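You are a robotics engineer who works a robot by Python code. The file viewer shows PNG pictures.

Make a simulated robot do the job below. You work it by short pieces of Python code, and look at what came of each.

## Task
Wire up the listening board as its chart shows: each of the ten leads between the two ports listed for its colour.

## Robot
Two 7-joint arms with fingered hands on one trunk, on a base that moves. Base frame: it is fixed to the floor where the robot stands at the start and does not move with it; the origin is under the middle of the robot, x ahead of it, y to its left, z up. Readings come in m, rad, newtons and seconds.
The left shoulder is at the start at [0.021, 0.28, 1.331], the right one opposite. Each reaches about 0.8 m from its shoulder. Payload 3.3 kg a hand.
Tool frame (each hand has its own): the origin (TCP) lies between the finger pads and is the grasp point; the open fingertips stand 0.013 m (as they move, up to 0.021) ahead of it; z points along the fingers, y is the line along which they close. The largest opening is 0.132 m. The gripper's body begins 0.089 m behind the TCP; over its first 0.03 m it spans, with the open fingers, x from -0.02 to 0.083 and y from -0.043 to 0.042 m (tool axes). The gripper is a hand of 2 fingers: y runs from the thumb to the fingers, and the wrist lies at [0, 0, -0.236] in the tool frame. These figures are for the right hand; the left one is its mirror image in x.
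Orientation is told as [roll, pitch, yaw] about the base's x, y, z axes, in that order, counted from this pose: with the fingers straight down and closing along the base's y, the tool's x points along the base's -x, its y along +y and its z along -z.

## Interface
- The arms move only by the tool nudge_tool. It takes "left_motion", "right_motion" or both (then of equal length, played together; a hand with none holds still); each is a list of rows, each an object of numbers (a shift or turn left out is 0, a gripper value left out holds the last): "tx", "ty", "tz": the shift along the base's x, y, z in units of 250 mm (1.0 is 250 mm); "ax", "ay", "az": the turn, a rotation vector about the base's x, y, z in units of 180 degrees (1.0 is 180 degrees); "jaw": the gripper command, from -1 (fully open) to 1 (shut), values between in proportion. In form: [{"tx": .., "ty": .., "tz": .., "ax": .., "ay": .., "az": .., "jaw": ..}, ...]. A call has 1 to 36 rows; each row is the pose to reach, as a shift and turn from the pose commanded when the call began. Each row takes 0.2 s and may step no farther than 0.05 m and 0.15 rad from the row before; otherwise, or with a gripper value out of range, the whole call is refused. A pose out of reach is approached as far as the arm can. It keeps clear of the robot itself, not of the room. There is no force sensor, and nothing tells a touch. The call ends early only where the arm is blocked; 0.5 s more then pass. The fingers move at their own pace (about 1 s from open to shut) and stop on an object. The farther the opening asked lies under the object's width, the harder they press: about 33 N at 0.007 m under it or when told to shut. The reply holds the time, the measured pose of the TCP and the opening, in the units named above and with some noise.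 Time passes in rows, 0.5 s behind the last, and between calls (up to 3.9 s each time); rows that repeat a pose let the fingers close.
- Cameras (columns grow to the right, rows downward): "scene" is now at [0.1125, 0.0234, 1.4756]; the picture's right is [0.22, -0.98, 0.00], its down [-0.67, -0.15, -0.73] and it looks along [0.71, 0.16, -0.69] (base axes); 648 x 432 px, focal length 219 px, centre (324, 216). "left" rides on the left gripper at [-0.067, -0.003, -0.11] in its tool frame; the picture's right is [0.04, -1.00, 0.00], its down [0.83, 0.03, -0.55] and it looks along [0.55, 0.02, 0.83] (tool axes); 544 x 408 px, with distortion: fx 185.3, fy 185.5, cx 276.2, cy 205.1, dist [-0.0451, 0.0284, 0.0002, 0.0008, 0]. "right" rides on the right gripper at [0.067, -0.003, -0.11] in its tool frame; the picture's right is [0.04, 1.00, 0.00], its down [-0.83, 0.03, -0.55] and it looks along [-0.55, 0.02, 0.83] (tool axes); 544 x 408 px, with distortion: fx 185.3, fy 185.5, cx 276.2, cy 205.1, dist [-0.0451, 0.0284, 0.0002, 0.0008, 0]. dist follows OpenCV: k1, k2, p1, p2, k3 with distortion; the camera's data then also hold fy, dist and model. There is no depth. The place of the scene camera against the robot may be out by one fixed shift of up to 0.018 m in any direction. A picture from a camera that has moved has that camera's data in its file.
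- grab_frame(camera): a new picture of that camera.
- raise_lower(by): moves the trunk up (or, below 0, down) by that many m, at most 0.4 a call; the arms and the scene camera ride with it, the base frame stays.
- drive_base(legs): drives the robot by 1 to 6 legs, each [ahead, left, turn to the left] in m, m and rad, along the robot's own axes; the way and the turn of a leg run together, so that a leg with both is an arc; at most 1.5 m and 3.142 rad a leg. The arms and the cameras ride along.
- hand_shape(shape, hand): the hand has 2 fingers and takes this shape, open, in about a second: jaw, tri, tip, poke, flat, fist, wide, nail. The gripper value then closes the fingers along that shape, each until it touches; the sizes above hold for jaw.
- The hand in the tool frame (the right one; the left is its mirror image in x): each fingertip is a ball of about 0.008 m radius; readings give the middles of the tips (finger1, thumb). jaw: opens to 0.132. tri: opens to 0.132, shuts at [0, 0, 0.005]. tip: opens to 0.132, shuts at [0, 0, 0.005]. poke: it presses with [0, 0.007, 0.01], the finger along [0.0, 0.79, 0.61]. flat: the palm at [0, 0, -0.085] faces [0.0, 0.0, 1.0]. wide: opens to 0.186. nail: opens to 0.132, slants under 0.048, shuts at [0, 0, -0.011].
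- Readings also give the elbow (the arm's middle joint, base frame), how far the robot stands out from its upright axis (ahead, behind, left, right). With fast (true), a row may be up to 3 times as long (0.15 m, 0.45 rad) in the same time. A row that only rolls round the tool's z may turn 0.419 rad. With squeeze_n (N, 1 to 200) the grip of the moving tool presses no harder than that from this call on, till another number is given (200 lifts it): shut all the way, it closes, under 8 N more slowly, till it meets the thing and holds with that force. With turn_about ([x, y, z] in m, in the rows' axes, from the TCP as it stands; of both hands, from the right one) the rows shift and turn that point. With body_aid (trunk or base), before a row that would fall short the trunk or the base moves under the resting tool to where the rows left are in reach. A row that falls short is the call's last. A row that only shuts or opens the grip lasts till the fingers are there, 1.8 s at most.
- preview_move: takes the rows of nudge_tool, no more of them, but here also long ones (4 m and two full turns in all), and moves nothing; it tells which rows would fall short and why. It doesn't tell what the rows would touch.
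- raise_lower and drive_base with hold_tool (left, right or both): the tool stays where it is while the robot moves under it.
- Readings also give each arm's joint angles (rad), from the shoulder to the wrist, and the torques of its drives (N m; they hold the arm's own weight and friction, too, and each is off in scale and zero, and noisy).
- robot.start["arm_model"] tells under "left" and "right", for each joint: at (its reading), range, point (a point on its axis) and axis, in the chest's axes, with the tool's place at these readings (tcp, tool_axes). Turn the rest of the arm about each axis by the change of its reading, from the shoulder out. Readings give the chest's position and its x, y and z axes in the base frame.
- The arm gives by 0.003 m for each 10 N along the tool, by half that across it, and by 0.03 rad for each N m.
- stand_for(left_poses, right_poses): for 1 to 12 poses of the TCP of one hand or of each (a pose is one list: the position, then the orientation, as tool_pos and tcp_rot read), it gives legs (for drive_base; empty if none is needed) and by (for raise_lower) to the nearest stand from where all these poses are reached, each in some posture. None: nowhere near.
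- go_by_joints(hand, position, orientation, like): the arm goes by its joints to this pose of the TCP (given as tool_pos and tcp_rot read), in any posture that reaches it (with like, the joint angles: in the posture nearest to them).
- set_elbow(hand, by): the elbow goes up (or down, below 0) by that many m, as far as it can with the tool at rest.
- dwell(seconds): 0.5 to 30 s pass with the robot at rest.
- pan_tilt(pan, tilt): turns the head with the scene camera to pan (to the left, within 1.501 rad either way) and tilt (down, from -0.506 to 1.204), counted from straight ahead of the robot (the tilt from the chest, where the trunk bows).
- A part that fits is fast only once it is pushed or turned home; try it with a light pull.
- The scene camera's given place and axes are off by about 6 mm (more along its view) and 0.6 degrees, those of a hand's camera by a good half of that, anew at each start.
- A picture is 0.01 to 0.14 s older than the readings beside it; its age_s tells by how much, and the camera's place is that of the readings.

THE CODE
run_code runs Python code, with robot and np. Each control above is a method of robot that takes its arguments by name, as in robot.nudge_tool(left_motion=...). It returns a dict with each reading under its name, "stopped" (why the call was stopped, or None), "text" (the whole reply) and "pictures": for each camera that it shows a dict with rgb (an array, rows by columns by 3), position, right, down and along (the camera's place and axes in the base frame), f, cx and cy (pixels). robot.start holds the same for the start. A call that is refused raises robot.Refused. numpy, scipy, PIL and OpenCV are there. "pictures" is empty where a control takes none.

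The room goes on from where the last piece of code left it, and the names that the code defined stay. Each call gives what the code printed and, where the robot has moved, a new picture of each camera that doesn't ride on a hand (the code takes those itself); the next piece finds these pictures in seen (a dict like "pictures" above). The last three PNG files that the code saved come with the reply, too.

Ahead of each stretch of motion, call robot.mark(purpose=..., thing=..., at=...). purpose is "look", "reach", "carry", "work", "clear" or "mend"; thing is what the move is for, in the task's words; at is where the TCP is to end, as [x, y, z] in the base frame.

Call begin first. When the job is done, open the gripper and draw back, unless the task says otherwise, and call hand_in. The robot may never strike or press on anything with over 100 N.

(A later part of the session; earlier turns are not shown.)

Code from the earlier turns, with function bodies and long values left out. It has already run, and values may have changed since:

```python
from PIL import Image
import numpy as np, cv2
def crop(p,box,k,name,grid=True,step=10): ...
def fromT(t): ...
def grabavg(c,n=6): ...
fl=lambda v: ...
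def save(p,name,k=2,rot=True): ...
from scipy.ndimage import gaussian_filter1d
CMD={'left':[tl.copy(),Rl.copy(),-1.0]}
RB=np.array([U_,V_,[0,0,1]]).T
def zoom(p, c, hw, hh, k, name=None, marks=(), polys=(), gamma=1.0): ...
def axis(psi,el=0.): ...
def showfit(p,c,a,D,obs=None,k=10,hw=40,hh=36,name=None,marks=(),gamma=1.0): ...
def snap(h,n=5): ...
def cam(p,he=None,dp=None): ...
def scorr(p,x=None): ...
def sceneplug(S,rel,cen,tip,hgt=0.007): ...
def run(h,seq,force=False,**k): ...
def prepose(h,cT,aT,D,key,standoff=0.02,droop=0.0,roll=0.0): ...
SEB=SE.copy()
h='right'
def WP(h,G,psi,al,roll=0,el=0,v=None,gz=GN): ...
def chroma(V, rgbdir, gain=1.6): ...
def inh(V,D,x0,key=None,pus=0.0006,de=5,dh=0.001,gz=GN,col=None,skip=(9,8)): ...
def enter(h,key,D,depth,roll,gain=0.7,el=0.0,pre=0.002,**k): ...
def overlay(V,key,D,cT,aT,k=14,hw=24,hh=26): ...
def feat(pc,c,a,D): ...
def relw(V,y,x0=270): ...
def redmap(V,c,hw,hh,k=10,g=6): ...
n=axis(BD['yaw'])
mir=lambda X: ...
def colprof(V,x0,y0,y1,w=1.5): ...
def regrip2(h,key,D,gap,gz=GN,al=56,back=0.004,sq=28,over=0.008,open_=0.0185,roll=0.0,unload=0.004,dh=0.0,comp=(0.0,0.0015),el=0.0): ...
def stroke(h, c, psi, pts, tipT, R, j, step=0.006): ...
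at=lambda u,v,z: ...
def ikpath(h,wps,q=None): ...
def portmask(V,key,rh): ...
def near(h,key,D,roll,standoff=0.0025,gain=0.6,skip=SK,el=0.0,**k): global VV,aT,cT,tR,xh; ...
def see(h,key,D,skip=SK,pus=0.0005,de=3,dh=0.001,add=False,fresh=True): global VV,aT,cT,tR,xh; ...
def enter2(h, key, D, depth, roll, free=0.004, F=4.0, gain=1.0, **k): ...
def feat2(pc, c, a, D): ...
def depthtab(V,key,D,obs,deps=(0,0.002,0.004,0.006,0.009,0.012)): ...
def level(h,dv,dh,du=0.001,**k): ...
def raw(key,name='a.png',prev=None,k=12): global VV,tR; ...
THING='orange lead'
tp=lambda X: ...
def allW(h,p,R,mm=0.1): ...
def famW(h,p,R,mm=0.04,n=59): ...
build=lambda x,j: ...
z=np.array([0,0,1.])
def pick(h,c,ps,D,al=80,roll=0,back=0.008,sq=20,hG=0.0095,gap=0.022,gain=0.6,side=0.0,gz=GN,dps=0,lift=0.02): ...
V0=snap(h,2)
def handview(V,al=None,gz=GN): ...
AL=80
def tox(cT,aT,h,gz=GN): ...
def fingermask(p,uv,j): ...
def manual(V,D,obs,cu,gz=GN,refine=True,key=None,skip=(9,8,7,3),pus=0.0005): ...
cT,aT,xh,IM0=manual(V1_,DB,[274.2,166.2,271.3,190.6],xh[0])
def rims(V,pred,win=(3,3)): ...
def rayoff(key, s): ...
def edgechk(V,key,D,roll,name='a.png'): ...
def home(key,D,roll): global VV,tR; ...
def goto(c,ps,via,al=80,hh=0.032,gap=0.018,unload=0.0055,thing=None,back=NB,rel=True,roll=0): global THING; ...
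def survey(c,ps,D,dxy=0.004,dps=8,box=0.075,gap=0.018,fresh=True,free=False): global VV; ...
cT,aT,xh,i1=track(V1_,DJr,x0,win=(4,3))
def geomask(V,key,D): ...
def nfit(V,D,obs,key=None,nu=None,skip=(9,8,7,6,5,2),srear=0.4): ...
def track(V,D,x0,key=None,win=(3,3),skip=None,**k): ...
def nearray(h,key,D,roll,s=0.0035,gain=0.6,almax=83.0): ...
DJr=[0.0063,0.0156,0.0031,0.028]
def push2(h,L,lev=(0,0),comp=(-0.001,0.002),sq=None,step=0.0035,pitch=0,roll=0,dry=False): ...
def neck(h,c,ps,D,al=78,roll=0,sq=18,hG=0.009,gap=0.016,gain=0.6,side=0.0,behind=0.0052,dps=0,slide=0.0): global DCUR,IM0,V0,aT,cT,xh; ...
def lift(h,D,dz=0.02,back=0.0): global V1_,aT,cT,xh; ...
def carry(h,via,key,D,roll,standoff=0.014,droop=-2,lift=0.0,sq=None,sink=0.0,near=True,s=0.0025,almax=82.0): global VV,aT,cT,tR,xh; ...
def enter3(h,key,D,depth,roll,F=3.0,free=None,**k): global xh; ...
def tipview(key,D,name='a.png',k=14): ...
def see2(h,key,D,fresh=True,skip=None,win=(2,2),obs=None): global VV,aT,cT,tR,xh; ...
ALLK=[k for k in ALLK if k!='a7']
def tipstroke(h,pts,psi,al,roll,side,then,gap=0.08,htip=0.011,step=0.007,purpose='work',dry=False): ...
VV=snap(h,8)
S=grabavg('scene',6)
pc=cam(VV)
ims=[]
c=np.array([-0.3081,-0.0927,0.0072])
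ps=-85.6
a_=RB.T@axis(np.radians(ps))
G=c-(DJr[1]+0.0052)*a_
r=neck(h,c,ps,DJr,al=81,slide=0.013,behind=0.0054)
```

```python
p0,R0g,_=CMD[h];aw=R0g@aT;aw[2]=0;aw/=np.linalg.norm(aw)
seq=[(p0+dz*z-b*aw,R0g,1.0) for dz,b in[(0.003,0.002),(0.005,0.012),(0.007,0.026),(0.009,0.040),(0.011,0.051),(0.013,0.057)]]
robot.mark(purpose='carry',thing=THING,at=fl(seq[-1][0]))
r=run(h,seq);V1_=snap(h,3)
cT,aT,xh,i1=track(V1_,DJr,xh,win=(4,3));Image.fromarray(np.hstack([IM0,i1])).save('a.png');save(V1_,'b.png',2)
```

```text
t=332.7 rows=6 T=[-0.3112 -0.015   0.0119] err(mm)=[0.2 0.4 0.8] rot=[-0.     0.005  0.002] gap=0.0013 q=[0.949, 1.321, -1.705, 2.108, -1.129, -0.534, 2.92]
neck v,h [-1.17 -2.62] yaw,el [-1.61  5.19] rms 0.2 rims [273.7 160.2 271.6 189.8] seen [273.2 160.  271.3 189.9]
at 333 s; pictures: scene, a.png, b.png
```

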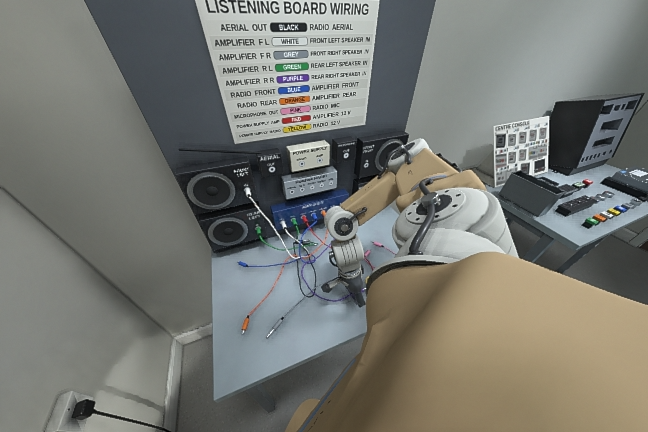

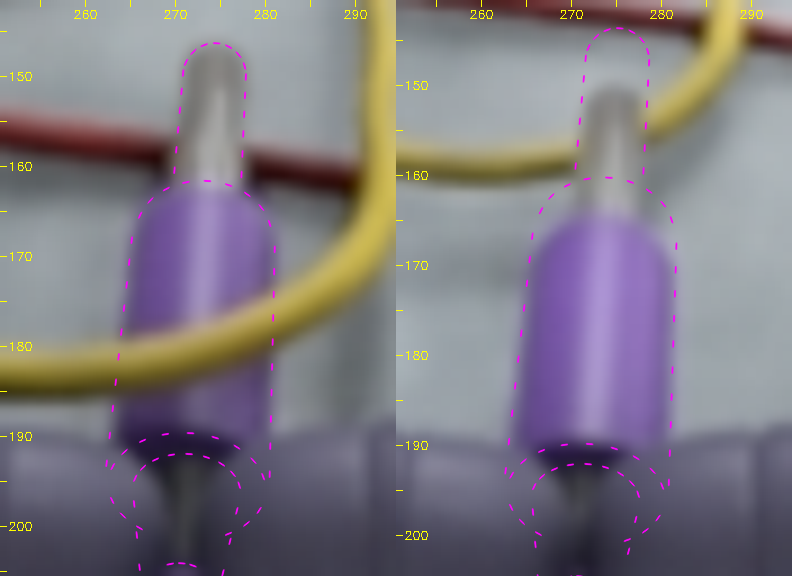

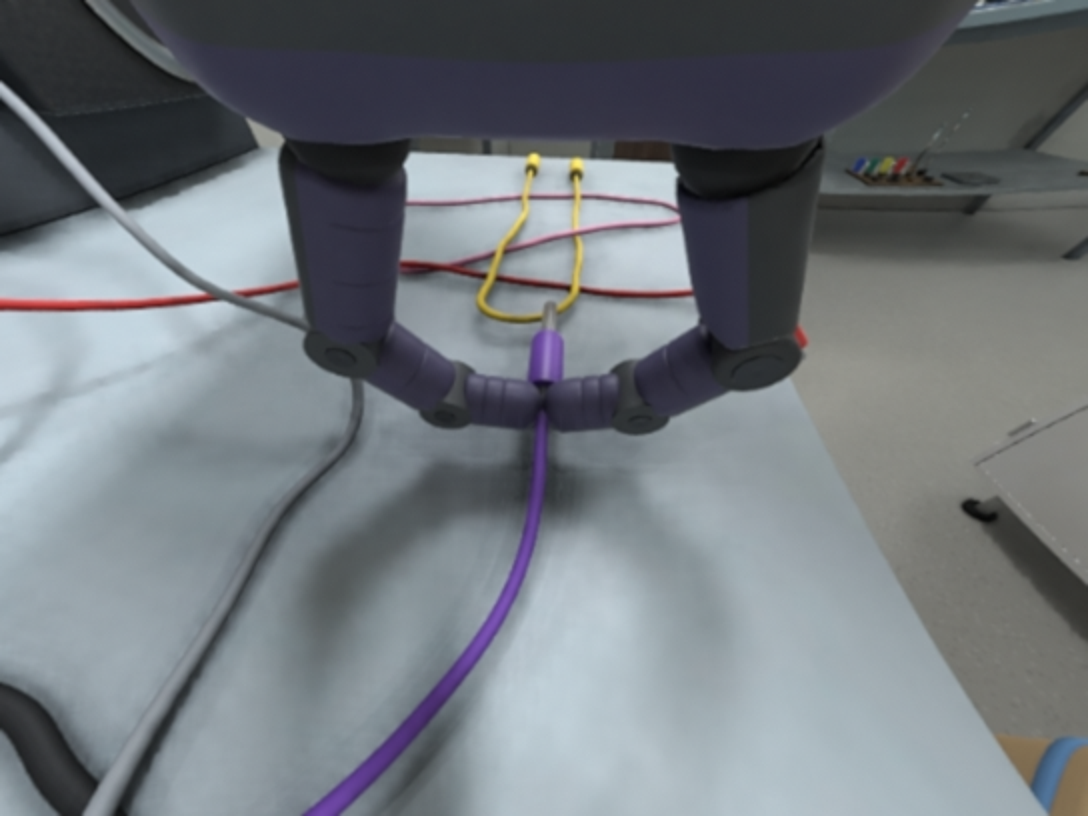

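```python
cT,aT,xh,i1=nfit(V1_,DJr,np.array([273.7,164.3,271.3,189.9]));Image.fromarray(i1).save('a.png');print(xh,AL)
via=[WP(h,[-0.305,-0.03,0.07],-68,81),WP(h,[-0.2,-0.15,0.115],-22,79)]
for roll in(0,-8,8):
    pw,Rw=prepose(h,cT,aT,DJr,'RR',0.014,droop=-2,roll=np.radians(roll))
    print('roll',roll,np.degrees(np.arcsin(-Rw[2,2])));ikpath(h,via+[(pw,Rw),(pw+0.05*n,Rw)])
```

```text
neck v,h [-1.19 -3.47] yaw,el [-1.33 -0.7 ] rms 0.13 rims [273.4 164.  271.6 190.1] seen [273.7 164.3 271.3 189.9]
[ 0.0234 -0.0016 -0.0037 -0.0232 -0.0122] 80
roll 0 77.29846798600256
[-0.304 -0.032  0.059] [ 1.16  1.47 -1.8   2.27 -1.22 -0.52  2.66] margin 0.24 elbow [-0.3  -0.17  0.45]
[-0.198 -0.151  0.104] [ 1.14  1.89 -1.67  1.93 -0.94 -0.22  1.09] margin 0.53 elbow [-0.39 -0.23  0.51]
[-0.076 -0.206  0.097] [ 1.08  1.63 -1.61  1.14 -0.86  0.18  0.29] margin 0.61 elbow [-0.33 -0.2   0.48]
[-0.026 -0.206  0.097] [ 1.26  1.36 -1.77  0.62 -0.95  0.36  0.1 ] margin 0.52 elbow [-0.28 -0.14  0.45]
roll -8 75.18252075244419
[-0.304 -0.032  0.059] [ 1.16  1.47 -1.8   2.27 -1.22 -0.52  2.66] margin 0.24 elbow [-0.3  -0.17  0.45]
[-0.198 -0.151  0.104] [ 1.14  1.89 -1.67  1.93 -0.94 -0.22  1.09] margin 0.53 elbow [-0.39 -0.23  0.51]
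[-0.076 -0.207  0.097] [ 1.21  1.61 -1.68  1.23 -0.95 -0.03  0.32] margin 0.52 elbow [-0.32 -0.19  0.48]
[-0.026 -0.207  0.097] [ 1.28  1.38 -1.73  0.79 -0.99  0.11  0.15] margin 0.48 elbow [-0.28 -0.14  0.45]
roll 8 74.86742336517152
[-0.304 -0.032  0.059] [ 1.16  1.47 -1.8   2.27 -1.22 -0.52  2.66] margin 0.24 elbow [-0.3  -0.17  0.45]
[-0.198 -0.151  0.104] [ 1.14  1.89 -1.67  1.93 -0.94 -0.22  1.09] margin 0.53 elbow [-0.39 -0.23  0.51]
[-0.076 -0.205  0.097] [ 1.08  1.63 -1.68  1.03 -0.77  0.42  0.27] margin 0.7 elbow [-0.33 -0.2   0.48]
[-0.026 -0.204  0.097] [ 1.28  1.32 -2.05  0.49 -0.75  0.73  0.24] margin 0.45 elbow [-0.28 -0.13  0.44]
at 333 s; pictures: a.png
```

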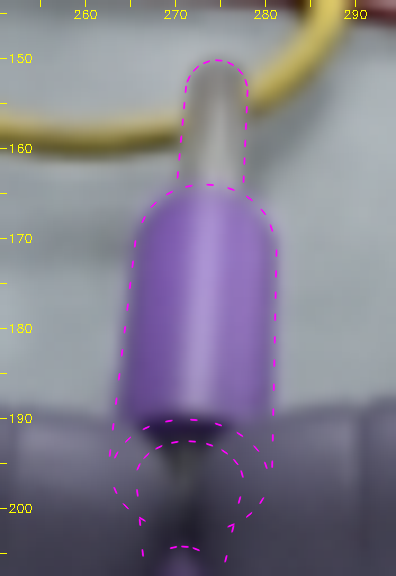

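```python
ROLL=-6
carry(h,via,'RR',DJr,ROLL,lift=0.012)
```

```text
t=337.9 rows=21 T=[-0.0763 -0.2059  0.1004] err(mm)=[-0.1  0.4 -3.3] rot=[-0.004  0.001 -0.001] gap=0.0012 q=[0.934, 1.639, -1.414, 1.243, -0.93, 0.021, 0.33]
  RR fr=0.82 d=[ 1.13 -0.89];
neck v,h [-1.89 -2.72] yaw,el [-0.2  10.55] rms 0.14 rims [273.8 157.9 272.6 190.6] seen [273.5 158.1 271.6 190.5]
tip-port mm (u,v,h) [-15.47   1.81  18.43] yaw,el [ 2.53 13.08] tilt 76.0
actual-cmd [ 0.17 -0.62 -2.22]
t=338.9 rows=2 T=[-0.0664 -0.2054  0.0914] err(mm)=[-1.6  0.9 -1.7] rot=[ 0.001  0.001 -0.002] gap=0.0012 q=[0.983, 1.48, -1.358, 0.941, -1.101, 0.052, 0.183]
wrist u -0.098
  RR fr=0.85 d=[0.98 0.23];
neck v,h [-1.53 -3.17] yaw,el [-2.2   5.86] rms 0.13 rims [274.6 160.5 272.1 190.5] seen [273.8 160.3 272.6 190.5]
tip-port mm (u,v,h) [-3.63 -2.4  -1.4 ] yaw,el [-1.69  3.92] tilt 80.1
actual-cmd [-1.51 -0.77 -1.19] tip ball px [276.2 147.3] hole px [274.  141.3]
at 339 s; pictures: scene, c.png, b.png, a.png
```

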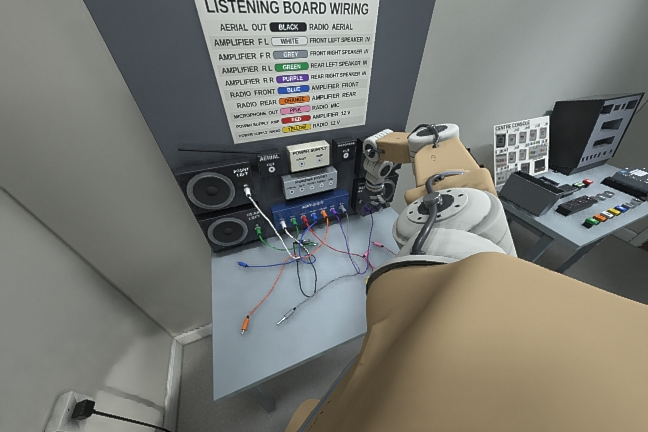

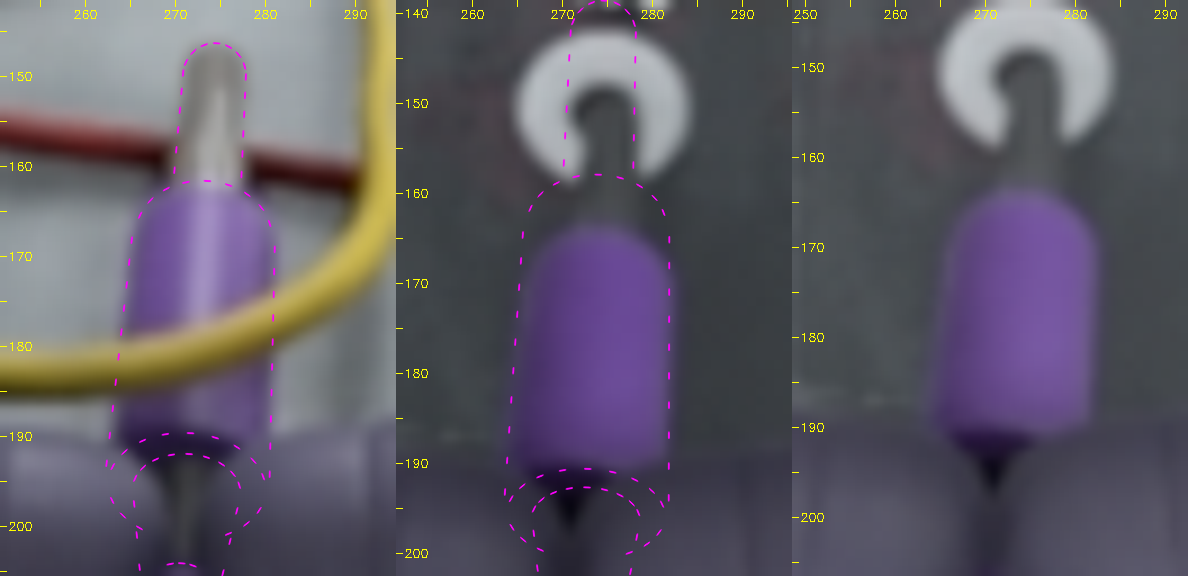

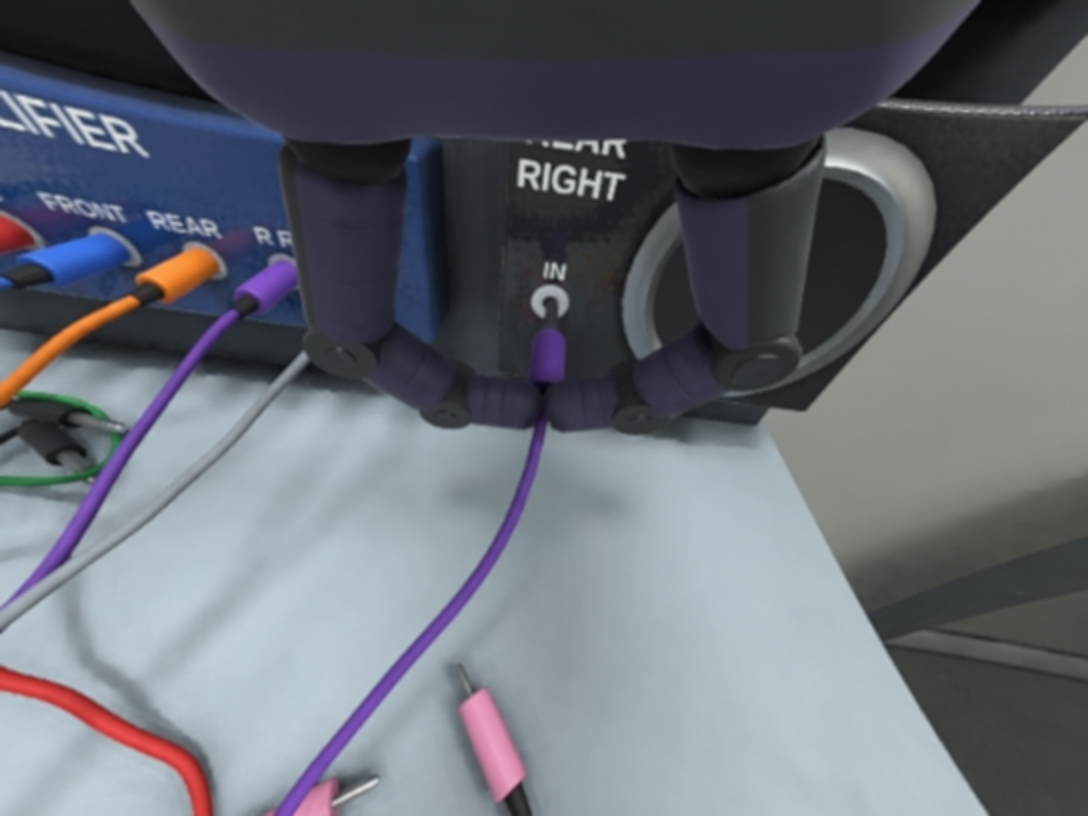

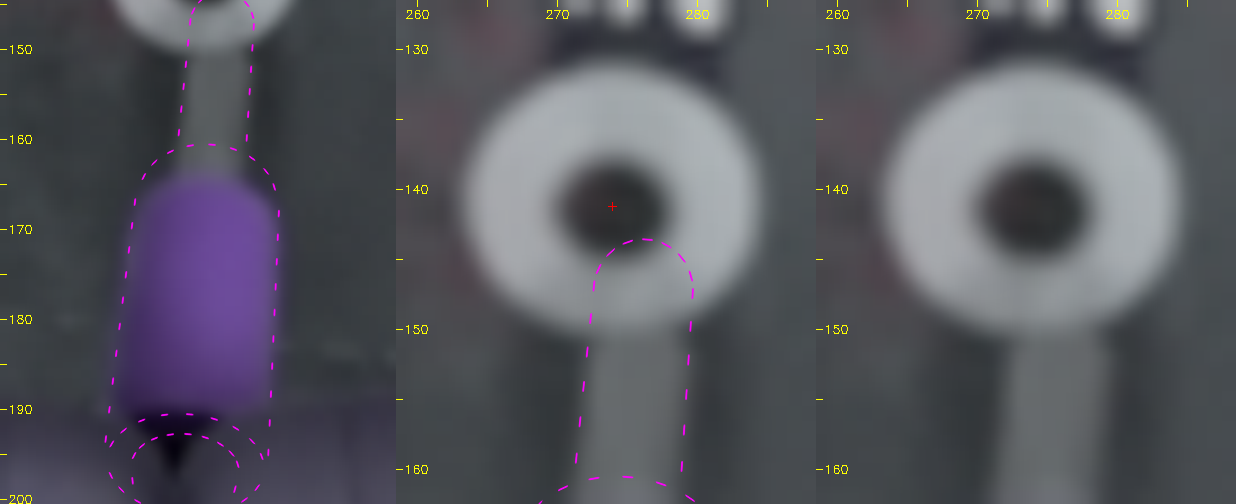

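```python
I=VV['rgb'][::-1,::-1]
print((I[158:170,274:276].mean(1)).round(0))
see2(h,'RR',DJr,fresh=False,obs=np.array([274.6,163.9,272.3,190.4]))
```

```text
[[ 68.  73.  75.]
 [ 68.  72.  74.]
 [ 68.  72.  75.]
 [ 72.  76.  78.]
 [ 73.  76.  82.]
 [ 75.  73.  89.]
 [ 78.  69. 102.]
 [ 79.  60. 114.]
 [ 79.  53. 121.]
 [ 81.  52. 126.]
 [ 81.  51. 127.]
 [ 82.  52. 128.]]
  RR fr=0.85 d=[0.98 0.23];
neck v,h [-1.61 -3.54] yaw,el [-1.97  0.1 ] rms 0.12 rims [274.4 163.7 272.2 190.3] seen [274.6 163.9 272.3 190.4]
tip-port mm (u,v,h) [-3.54 -2.92 -7.7 ] yaw,el [-2.08 -1.82] tilt 80.1
actual-cmd [-1.51 -0.77 -1.19] tip ball px [275.7 153.1] hole px [274.  141.3]
at 339 s; pictures: a.png
```

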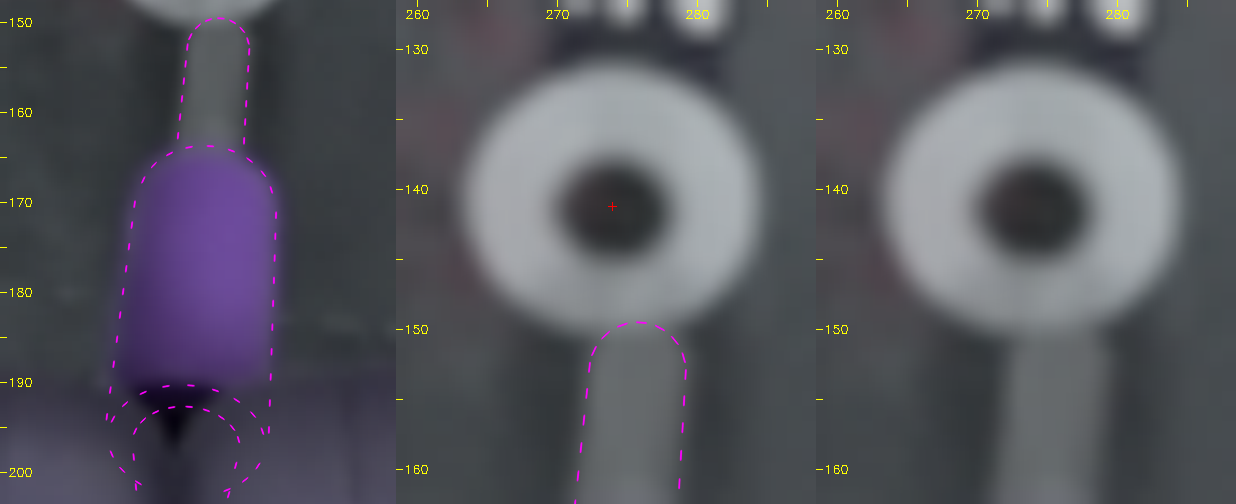

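```python
_rims0=rims
def rims(V,pred,win=(3,3)):
    out=_rims0(V,pred,win)
    # coloured bodies: find the front rim by chroma along the middle line
    ys,Pf=colprof(V,pred[0],pred[1]-9,pred[1]+14,w=1.0)
    ch=np.log(Pf+8);ch=ch-ch.mean(1,keepdims=True);body=np.median(ch[ys>pred[1]+9],0)
    if np.linalg.norm(body)>0.22:
        s=(Pf-Pf.mean(1,keepdims=True))@(body/np.linalg.norm(body));s=gaussian_filter1d(s,2)
        top=np.median(s[ys>pred[1]+7]);base=np.median(s[ys<pred[1]-5]);i=len(s)-1
        while i>0 and s[i]>base+0.42*(top-base):i-=1
        if 0<i<len(s)-5:out[1]=ys[i]
    return out
print(rims(VV,np.array([274.4,160.5,272.2,190.3])),rims(V1_,np.array([273.7,160.2,271.6,189.8])),rims(V0,np.array([273.2,161.6,271.3,189.6])))
```

```text
[274.4 164.  272.2 190.4] [273.7 163.9 271.6 190. ] [273.2 161.6 271.3 189.5]
at 339 s; pictures: none, as the robot has not moved
```

```python
nearray(h,'RR',DJr,ROLL,s=0.0025,almax=82)
```

```text
t=339.7 rows=2 T=[-0.0661 -0.206   0.1025] err(mm)=[-1.9 -0.2  0.9] rot=[-0.001  0.002 -0.   ] gap=0.0012 q=[0.972, 1.539, -1.353, 1.044, -1.066, 0.044, 0.197]
wrist u -0.105
  RR fr=0.82 d=[ 0.57 -0.14];
neck v,h [-1.62 -3.69] yaw,el [-1.94  0.67] rms 0.13 rims [274.4 163.6 272.2 190.5] seen [274.4 163.8 272.2 190.5]
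tip-port mm (u,v,h) [-2.99  0.02  4.42] yaw,el [0.21 0.49] tilt 78.6
actual-cmd [-1.4  -0.88 -0.01] tip ball px [275.7 152.7] hole px [275.4 153.3]
at 340 s; pictures: scene, a.png
```

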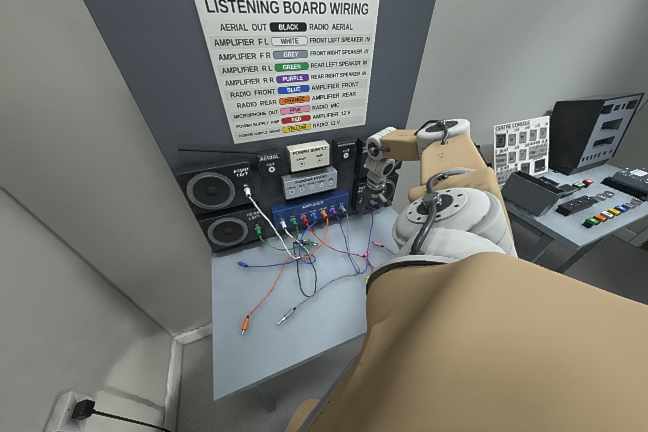

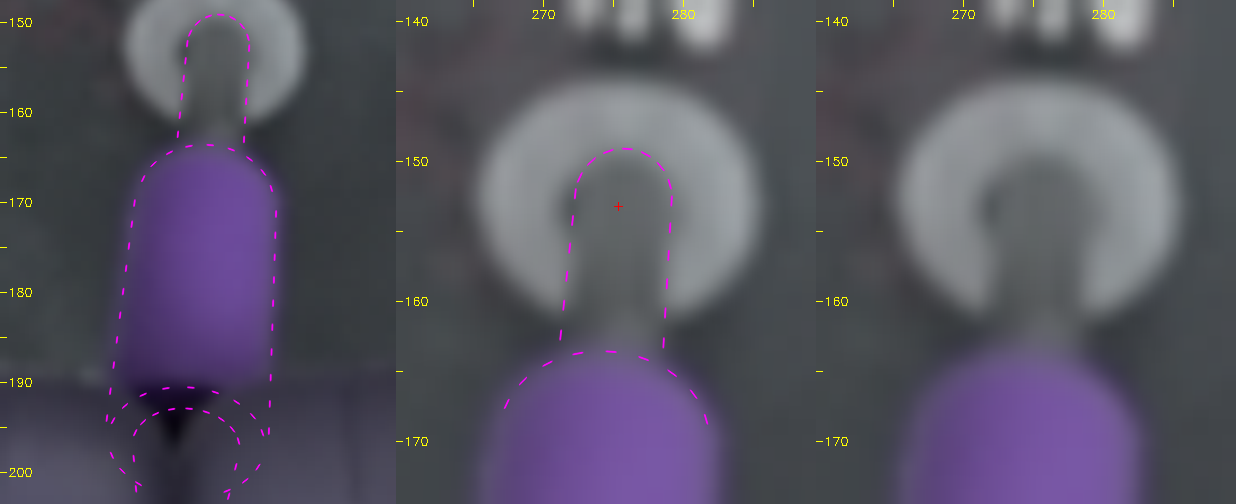

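```python
r=enter3(h,'RR',DJr,0.012,ROLL);see2(h,'RR',DJr,win=(3,3))
```

```text
t=341.5 rows=7 T=[-0.0481 -0.2039  0.0991] err(mm)=[1.  1.4 0.7] rot=[-0.001  0.004  0.002] gap=0.0012 q=[1.018, 1.442, -1.34, 0.845, -1.11, 0.049, 0.082]
[7.87, 12.62, 4.31, 0.03, 0.94, -0.11, -0.07]
  RR fr=0.70 d=[1.16 0.35];
neck v,h [-1.45 -3.79] yaw,el [-2.7   0.42] rms 0.11 rims [274.7 163.9 272.  190.6] seen [274.5 164.1 272.2 190.6]
tip-port mm (u,v,h) [13.72  0.11  0.73] yaw,el [-0.55  0.21] tilt 78.7
actual-cmd [ 0.31 -0.61 -0.01] tip ball px [276.4 153.1] hole px [275.7 160.5]
at 341 s; pictures: scene, a.png
```

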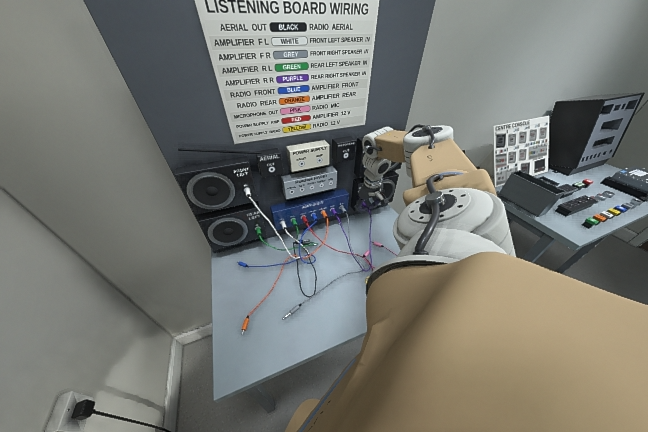

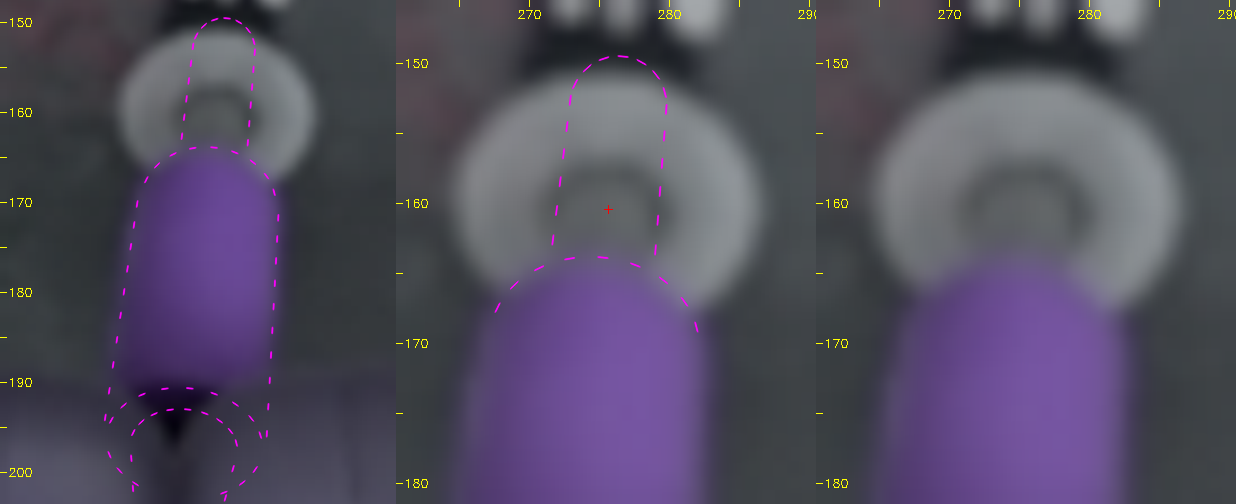

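```python
r=push2(h,0.021,lev=(0,-0.0003),comp=(0.0,0.0015),sq=24,pitch=7,roll=ROLL)
if r is not None: home('RR',DJr,ROLL)
```

```text
t=343.1 rows=6 T=[-0.0324 -0.2056  0.098 ] err(mm)=[-5.  -0.5 -1.6] rot=[-0.003  0.009  0.002] gap=0.0 q=[0.923, 1.517, -1.353, 1.009, -0.909, 0.038, 0.199]
[12.39, 14.04, 7.85, -1.35, 3.03, -0.9, -0.14]
  RR fr=0.62 d=[ 1.55 -0.27];
actual-cmd [-5.01 -1.67 -2.28]
home pred [273.61 168.31 271.26 191.27] seen [168.5 191.3] gap mm by front, rear rim [ 0.3 -0. ]
at 343 s; pictures: scene, a.png
```

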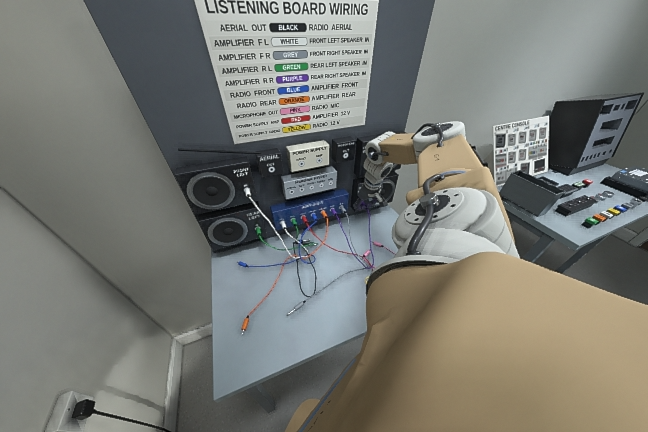

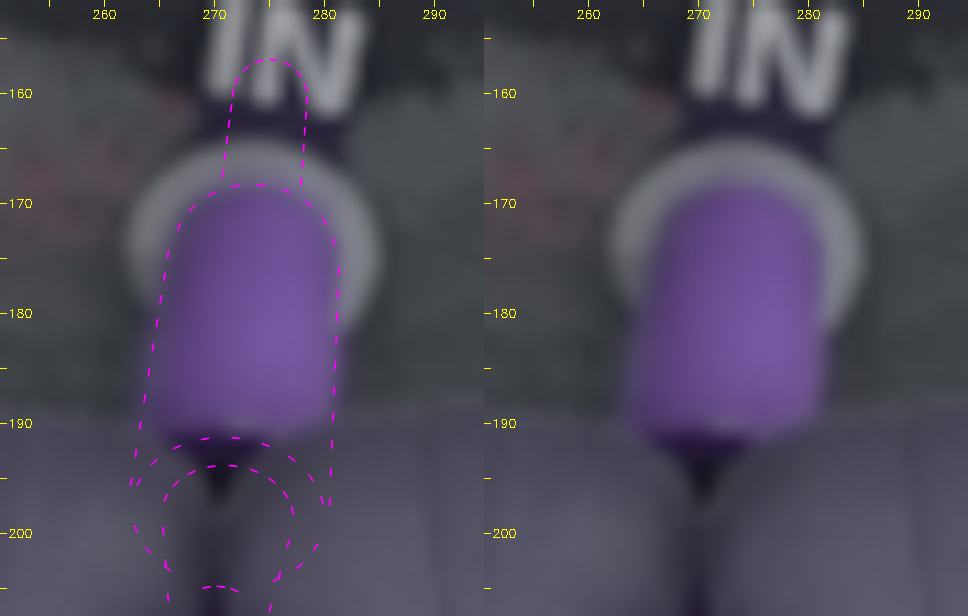

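```python
ALLK.remove('RR')
S=scorr(grabavg('scene',6),SEB)
crop(S,(225,215,400,345),6,'a.png')
```

```text
at 343 s; pictures: a.png
```

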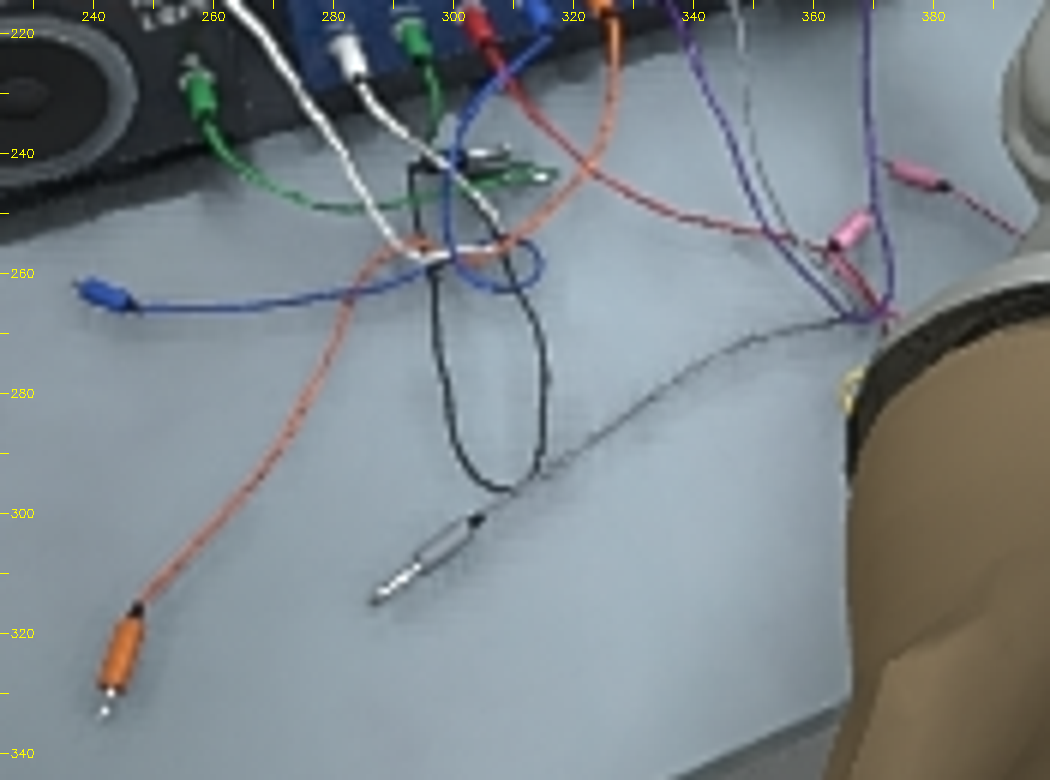

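```python
c,ps=sceneplug(S,(303.8,301),(298.3,305.3),(286.7,314.7))
via=[WP(h,[-0.14,-0.16,0.16],15,82),WP(h,[-0.24,0.04,0.12],80,80)]
r=goto(c,ps,via,al=80,thing='grey lead')
c,ps,el=survey(c,ps,DJr,dxy=0.005)
```

```text
scene plug [-0.2818  0.1517  0.007 ] 110.5 len 0.0639
[-0.139 -0.16   0.149] [ 0.88  1.83 -1.26  1.59 -1.05  0.12  0.28] margin 0.42 elbow [-0.36 -0.22  0.52]
[-0.24   0.042  0.109] [ 1.09  1.58 -1.43  2.13 -1.09 -0.15 -0.2 ] margin 0.38 elbow [-0.32 -0.19  0.47]
[-0.276  0.134  0.021] [ 1.01  1.16 -1.55  1.91 -0.99 -0.29 -0.61] margin 0.48 elbow [-0.27 -0.1   0.41]
every row is in reach
t=349.1 rows=23 T=[-0.2757  0.1356  0.0218] err(mm)=[0.5 1.8 0.6] rot=[-0.     0.006  0.001] gap=0.0183 q=[0.934, 1.159, -1.461, 1.913, -1.018, -0.295, -0.62]
plug [-0.2823  0.1496  0.007 ] psi,el [110.1   0.9] [] rms 0.19 score 36.0
at 349 s; pictures: scene, a.png, b.png
```

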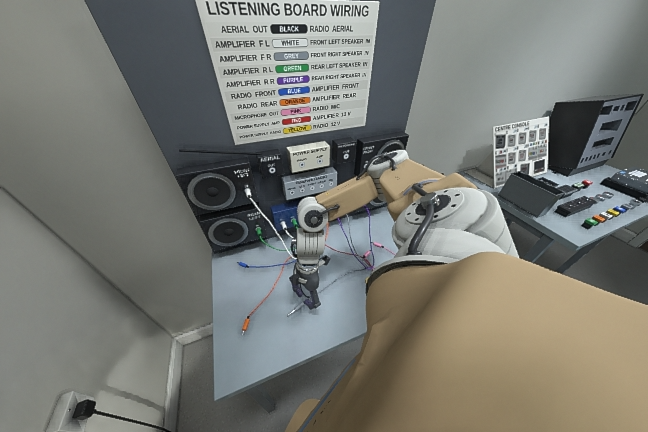

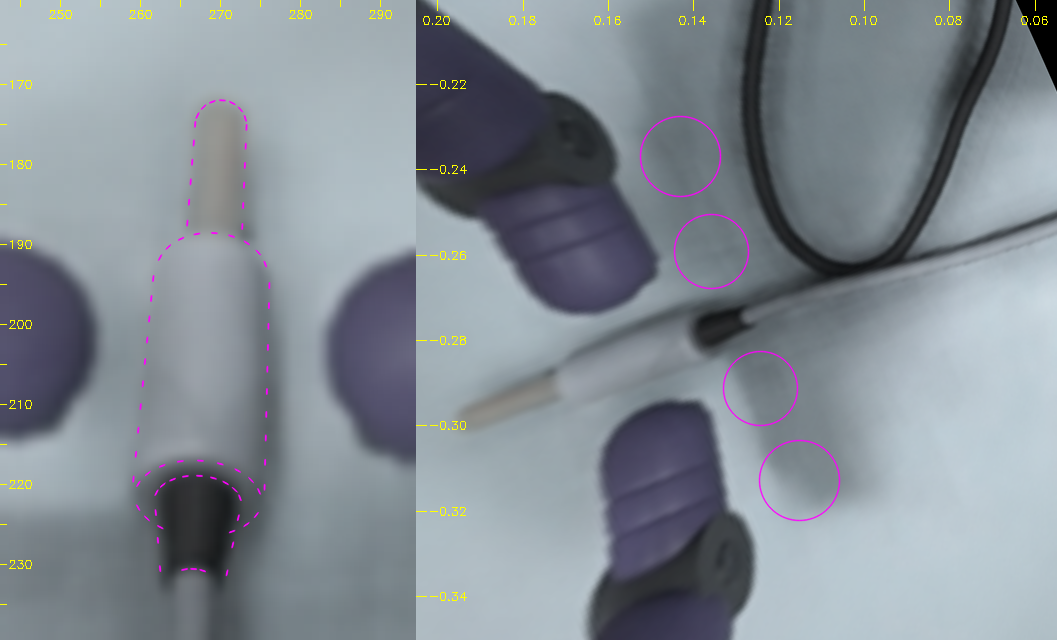

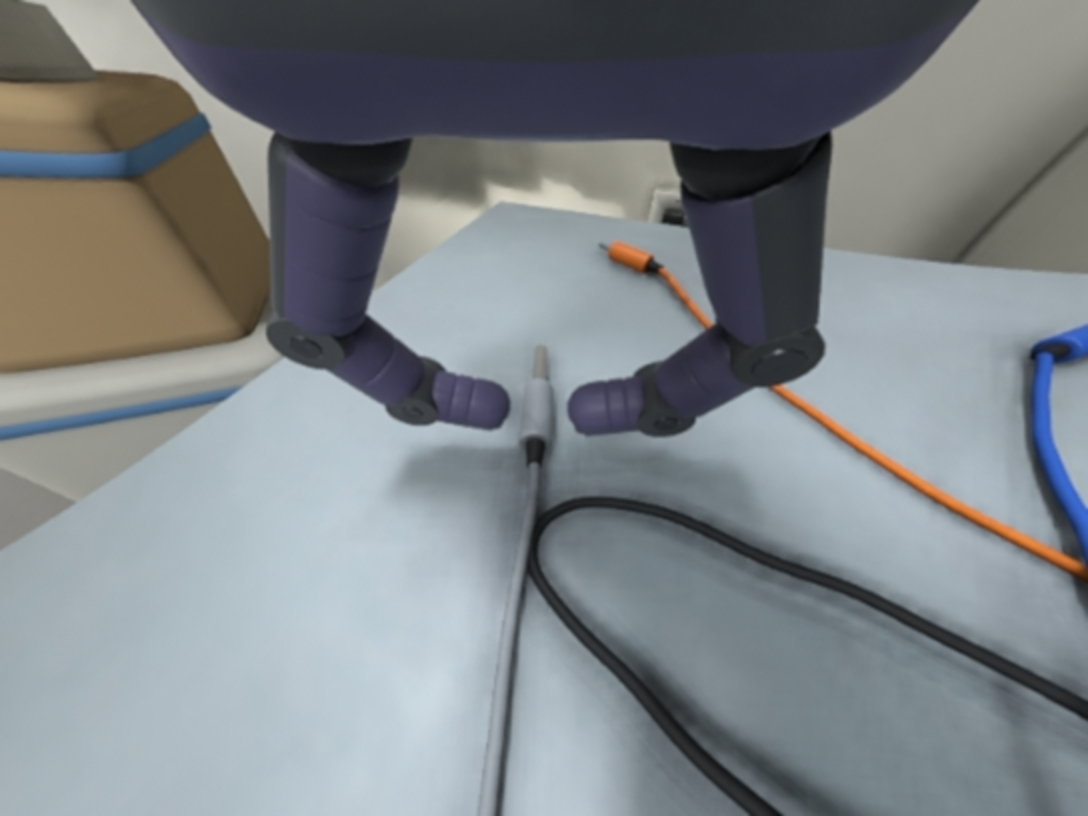

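```python
r=neck(h,c,ps,DJr,al=80)
Image.fromarray(np.hstack([IM0[:576],zoom(V0,(271,195),34,32,9,gamma=0.7)])).save('a.png')
via=[WP(h,[-0.265,0.07,0.09],88,80),WP(h,[-0.2,-0.12,0.22],25,78)]
for roll in(0,-8,8):
    pw,Rw=prepose(h,cT,aT,DJr,'FR',0.014,droop=-2,roll=np.radians(roll))
    print('roll',roll,np.degrees(np.arcsin(-Rw[2,2])));ikpath(h,via+[(pw,Rw),(pw+0.05*n,Rw)])
```

```text
t=351.3 rows=6 T=[-0.2774  0.1315 -0.0007] err(mm)=[-0.   0.4  1.1] rot=[-0.005  0.002 -0.   ] gap=0.0024 q=[0.876, 1.134, -1.48, 1.859, -0.942, -0.325, -0.667]
[9.95, 8.14, 4.28, 2.18, 0.25, 0.23, -0.11]
neck v,h [-1.59 -3.9 ] yaw,el [1.15 0.62] rms 0.08 rims [272.3 163.8 272.1 190.8] seen [272.3 163.9 271.3 190.7]
roll 0 78.62333276130231
[-0.265  0.072  0.079] [ 0.98  1.46 -1.44  2.14 -1.02 -0.26 -0.26] margin 0.37 elbow [-0.3  -0.16  0.46]
[-0.198 -0.119  0.209] [ 0.98  2.09 -1.23  2.06 -1.06  0.09  0.34] margin 0.41 elbow [-0.42 -0.24  0.56]
[-0.076 -0.205  0.263] [ 0.18  2.   -0.65  1.28 -1.03  0.46  0.44] margin 0.44 elbow [-0.34 -0.18  0.59]
[-0.026 -0.204  0.263] [-0.38  2.04 -0.4   0.98 -0.81  0.73  0.52] margin 0.53 elbow [-0.3  -0.13  0.59]
roll -8 75.99136430131674
[-0.265  0.072  0.079] [ 0.98  1.46 -1.44  2.14 -1.02 -0.26 -0.26] margin 0.37 elbow [-0.3  -0.16  0.46]
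[-0.198 -0.119  0.209] [ 0.98  2.09 -1.23  2.06 -1.06  0.09  0.34] margin 0.41 elbow [-0.42 -0.24  0.56]
[-0.076 -0.206  0.262] [ 0.08  2.03 -0.57  1.38 -1.04  0.33  0.53] margin 0.43 elbow [-0.34 -0.17  0.61]
[-0.026 -0.206  0.262] [-0.41  2.07 -0.35  1.08 -0.88  0.56  0.54] margin 0.49 elbow [-0.3  -0.13  0.6 ]
roll 8 76.25492355590569
[-0.265  0.072  0.079] [ 0.98  1.46 -1.44  2.14 -1.02 -0.26 -0.26] margin 0.37 elbow [-0.3  -0.16  0.46]
[-0.198 -0.119  0.209] [ 0.98  2.09 -1.23  2.06 -1.06  0.09  0.34] margin 0.41 elbow [-0.42 -0.24  0.56]
[-0.076 -0.204  0.263] [ 0.21  1.97 -0.71  1.16 -0.99  0.63  0.37] margin 0.48 elbow [-0.34 -0.19  0.59]
[-0.026 -0.203  0.263] [-0.4   1.99 -0.46  0.86 -0.69  0.92  0.54] margin 0.57 elbow [-0.3  -0.14  0.58]
at 351 s; pictures: scene, a.png
```

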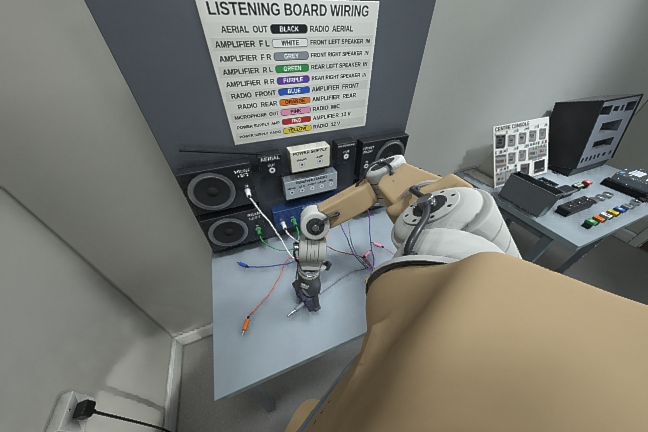

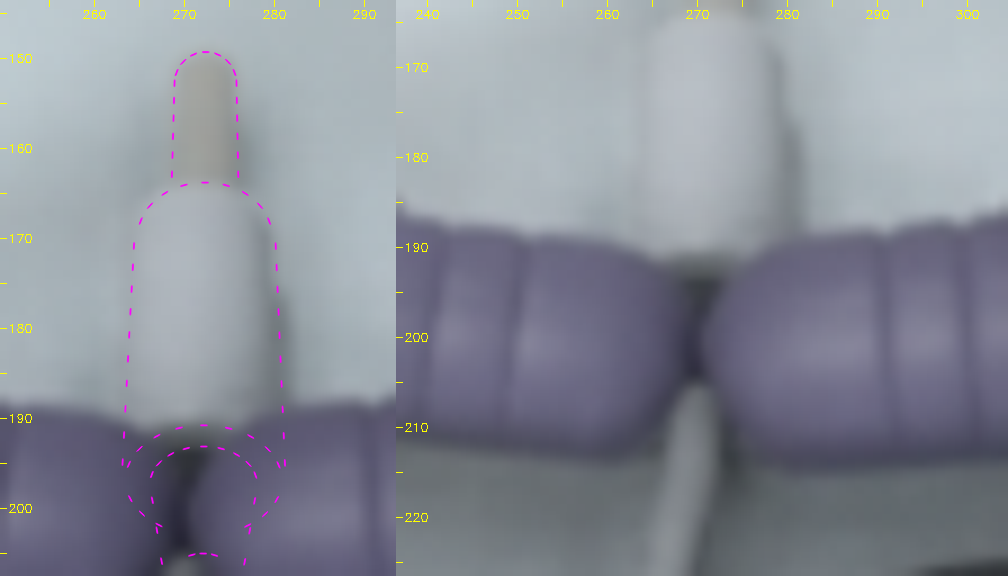

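```python
ROLL=0
carry(h,via,'FR',DJr,ROLL,lift=0.018,near=False)
```

```text
t=357.5 rows=26 T=[-0.0765 -0.2056  0.2678] err(mm)=[-0.  -0.5 -1.8] rot=[-0.001  0.001  0.004] gap=0.0014 q=[0.264, 1.953, -0.578, 1.23, -1.19, 0.394, 0.335]
  FR fr=0.78 d=[ 0.42 -0.02];  r1 fr=0.88 d=[ 2.75 -0.77];  r2 fr=0.95 d=[ 2.51 -0.8 ];  r3 fr=1.00 d=[ 1.58 -0.58];  r4 fr=1.00 d=[ 1.6  -0.68];  r5 fr=0.82 d=[ 1.33 -0.73];  psA fr=0.72 d=[0.52 0.37];
neck v,h [-1.57 -3.88] yaw,el [-0.51  4.48] rms 0.19 rims [273.4 161.9 272.1 191.1] seen [272.3 162.  272.1 191.2]
tip-port mm (u,v,h) [-13.7   -2.98  10.73] yaw,el [-1.56  5.86] tilt 78.6
actual-cmd [ 0.6  -1.25 -1.79]
at 357 s; pictures: scene, c.png, b.png
```

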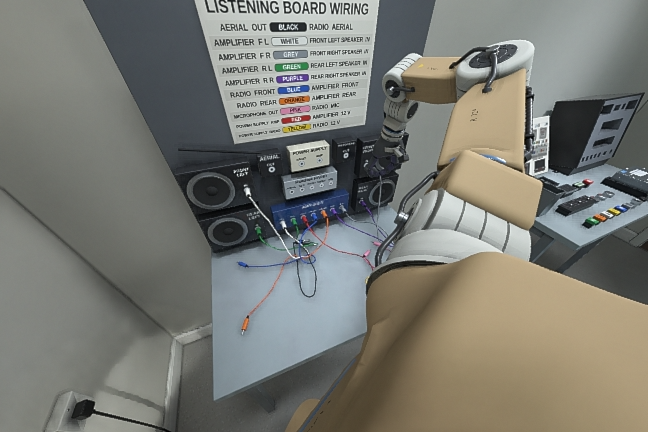

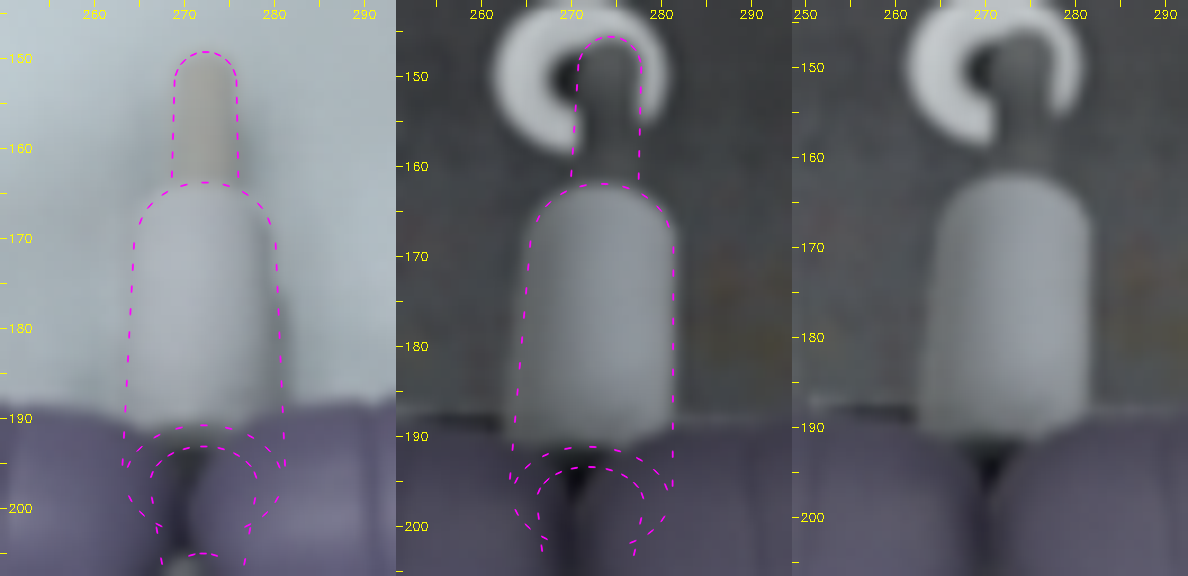

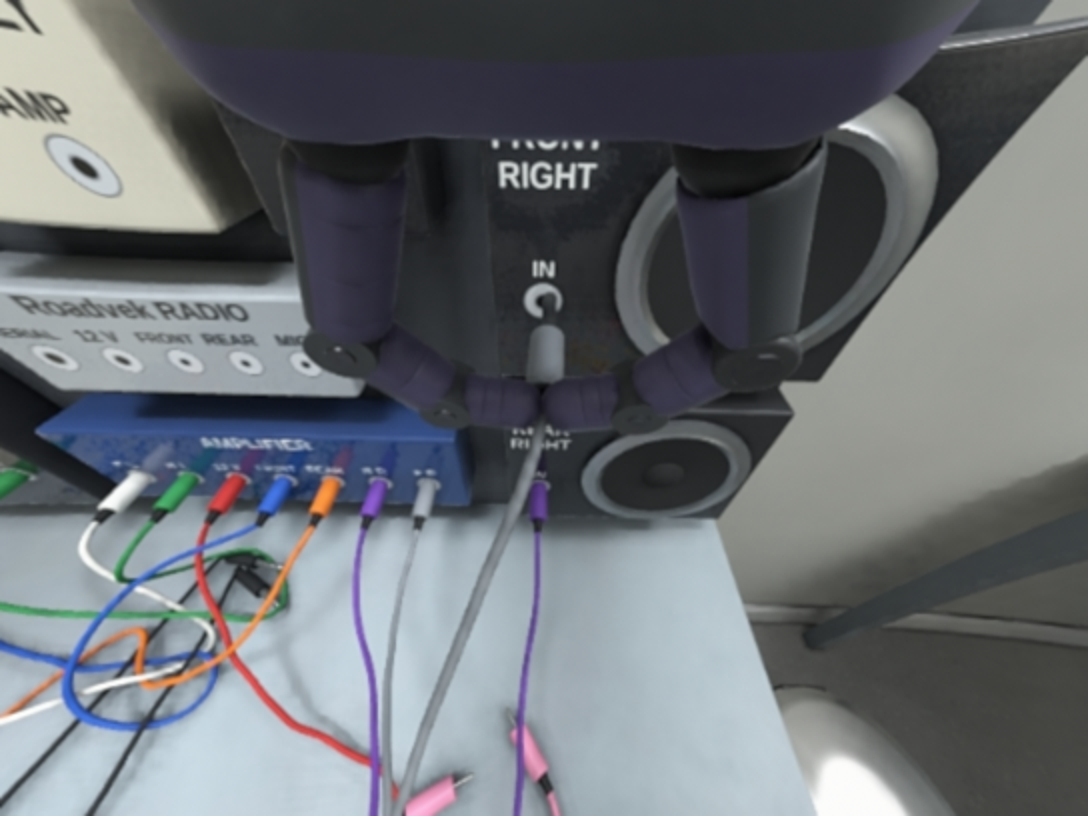

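```python
nearray(h,'FR',DJr,ROLL,s=0.0025,almax=82)
```

```text
t=358.4 rows=2 T=[-0.0653 -0.2053  0.2645] err(mm)=[ 0.4 -0.9 -1.1] rot=[ 0.    -0.001  0.002] gap=0.001 q=[-0.091, 1.962, -0.377, 1.054, -1.171, 0.548, 0.271]
wrist u -0.099
  FR fr=0.82 d=[0.24 0.17];  r1 fr=0.80 d=[ 1.51 -0.7 ];  r2 fr=0.90 d=[ 1.21 -0.45];  r3 fr=1.00 d=[ 0.42 -0.35];  r4 fr=1.00 d=[ 0.62 -0.49];  r5 fr=0.80 d=[ 0.31 -0.25];  psA fr=0.95 d=[ 0.75 -0.19];
neck v,h [-1.35 -3.73] yaw,el [-0.96  4.54] rms 0.19 rims [273.5 161.7 271.8 191. ] seen [273.4 161.8 272.1 190.9]
tip-port mm (u,v,h) [-3.09 -1.09  3.83] yaw,el [-0.55  2.65] tilt 81.9
actual-cmd [-0.21 -1.4  -1.19] tip ball px [274.5 149. ] hole px [273.4 148.8]
at 358 s; pictures: scene, a.png
```

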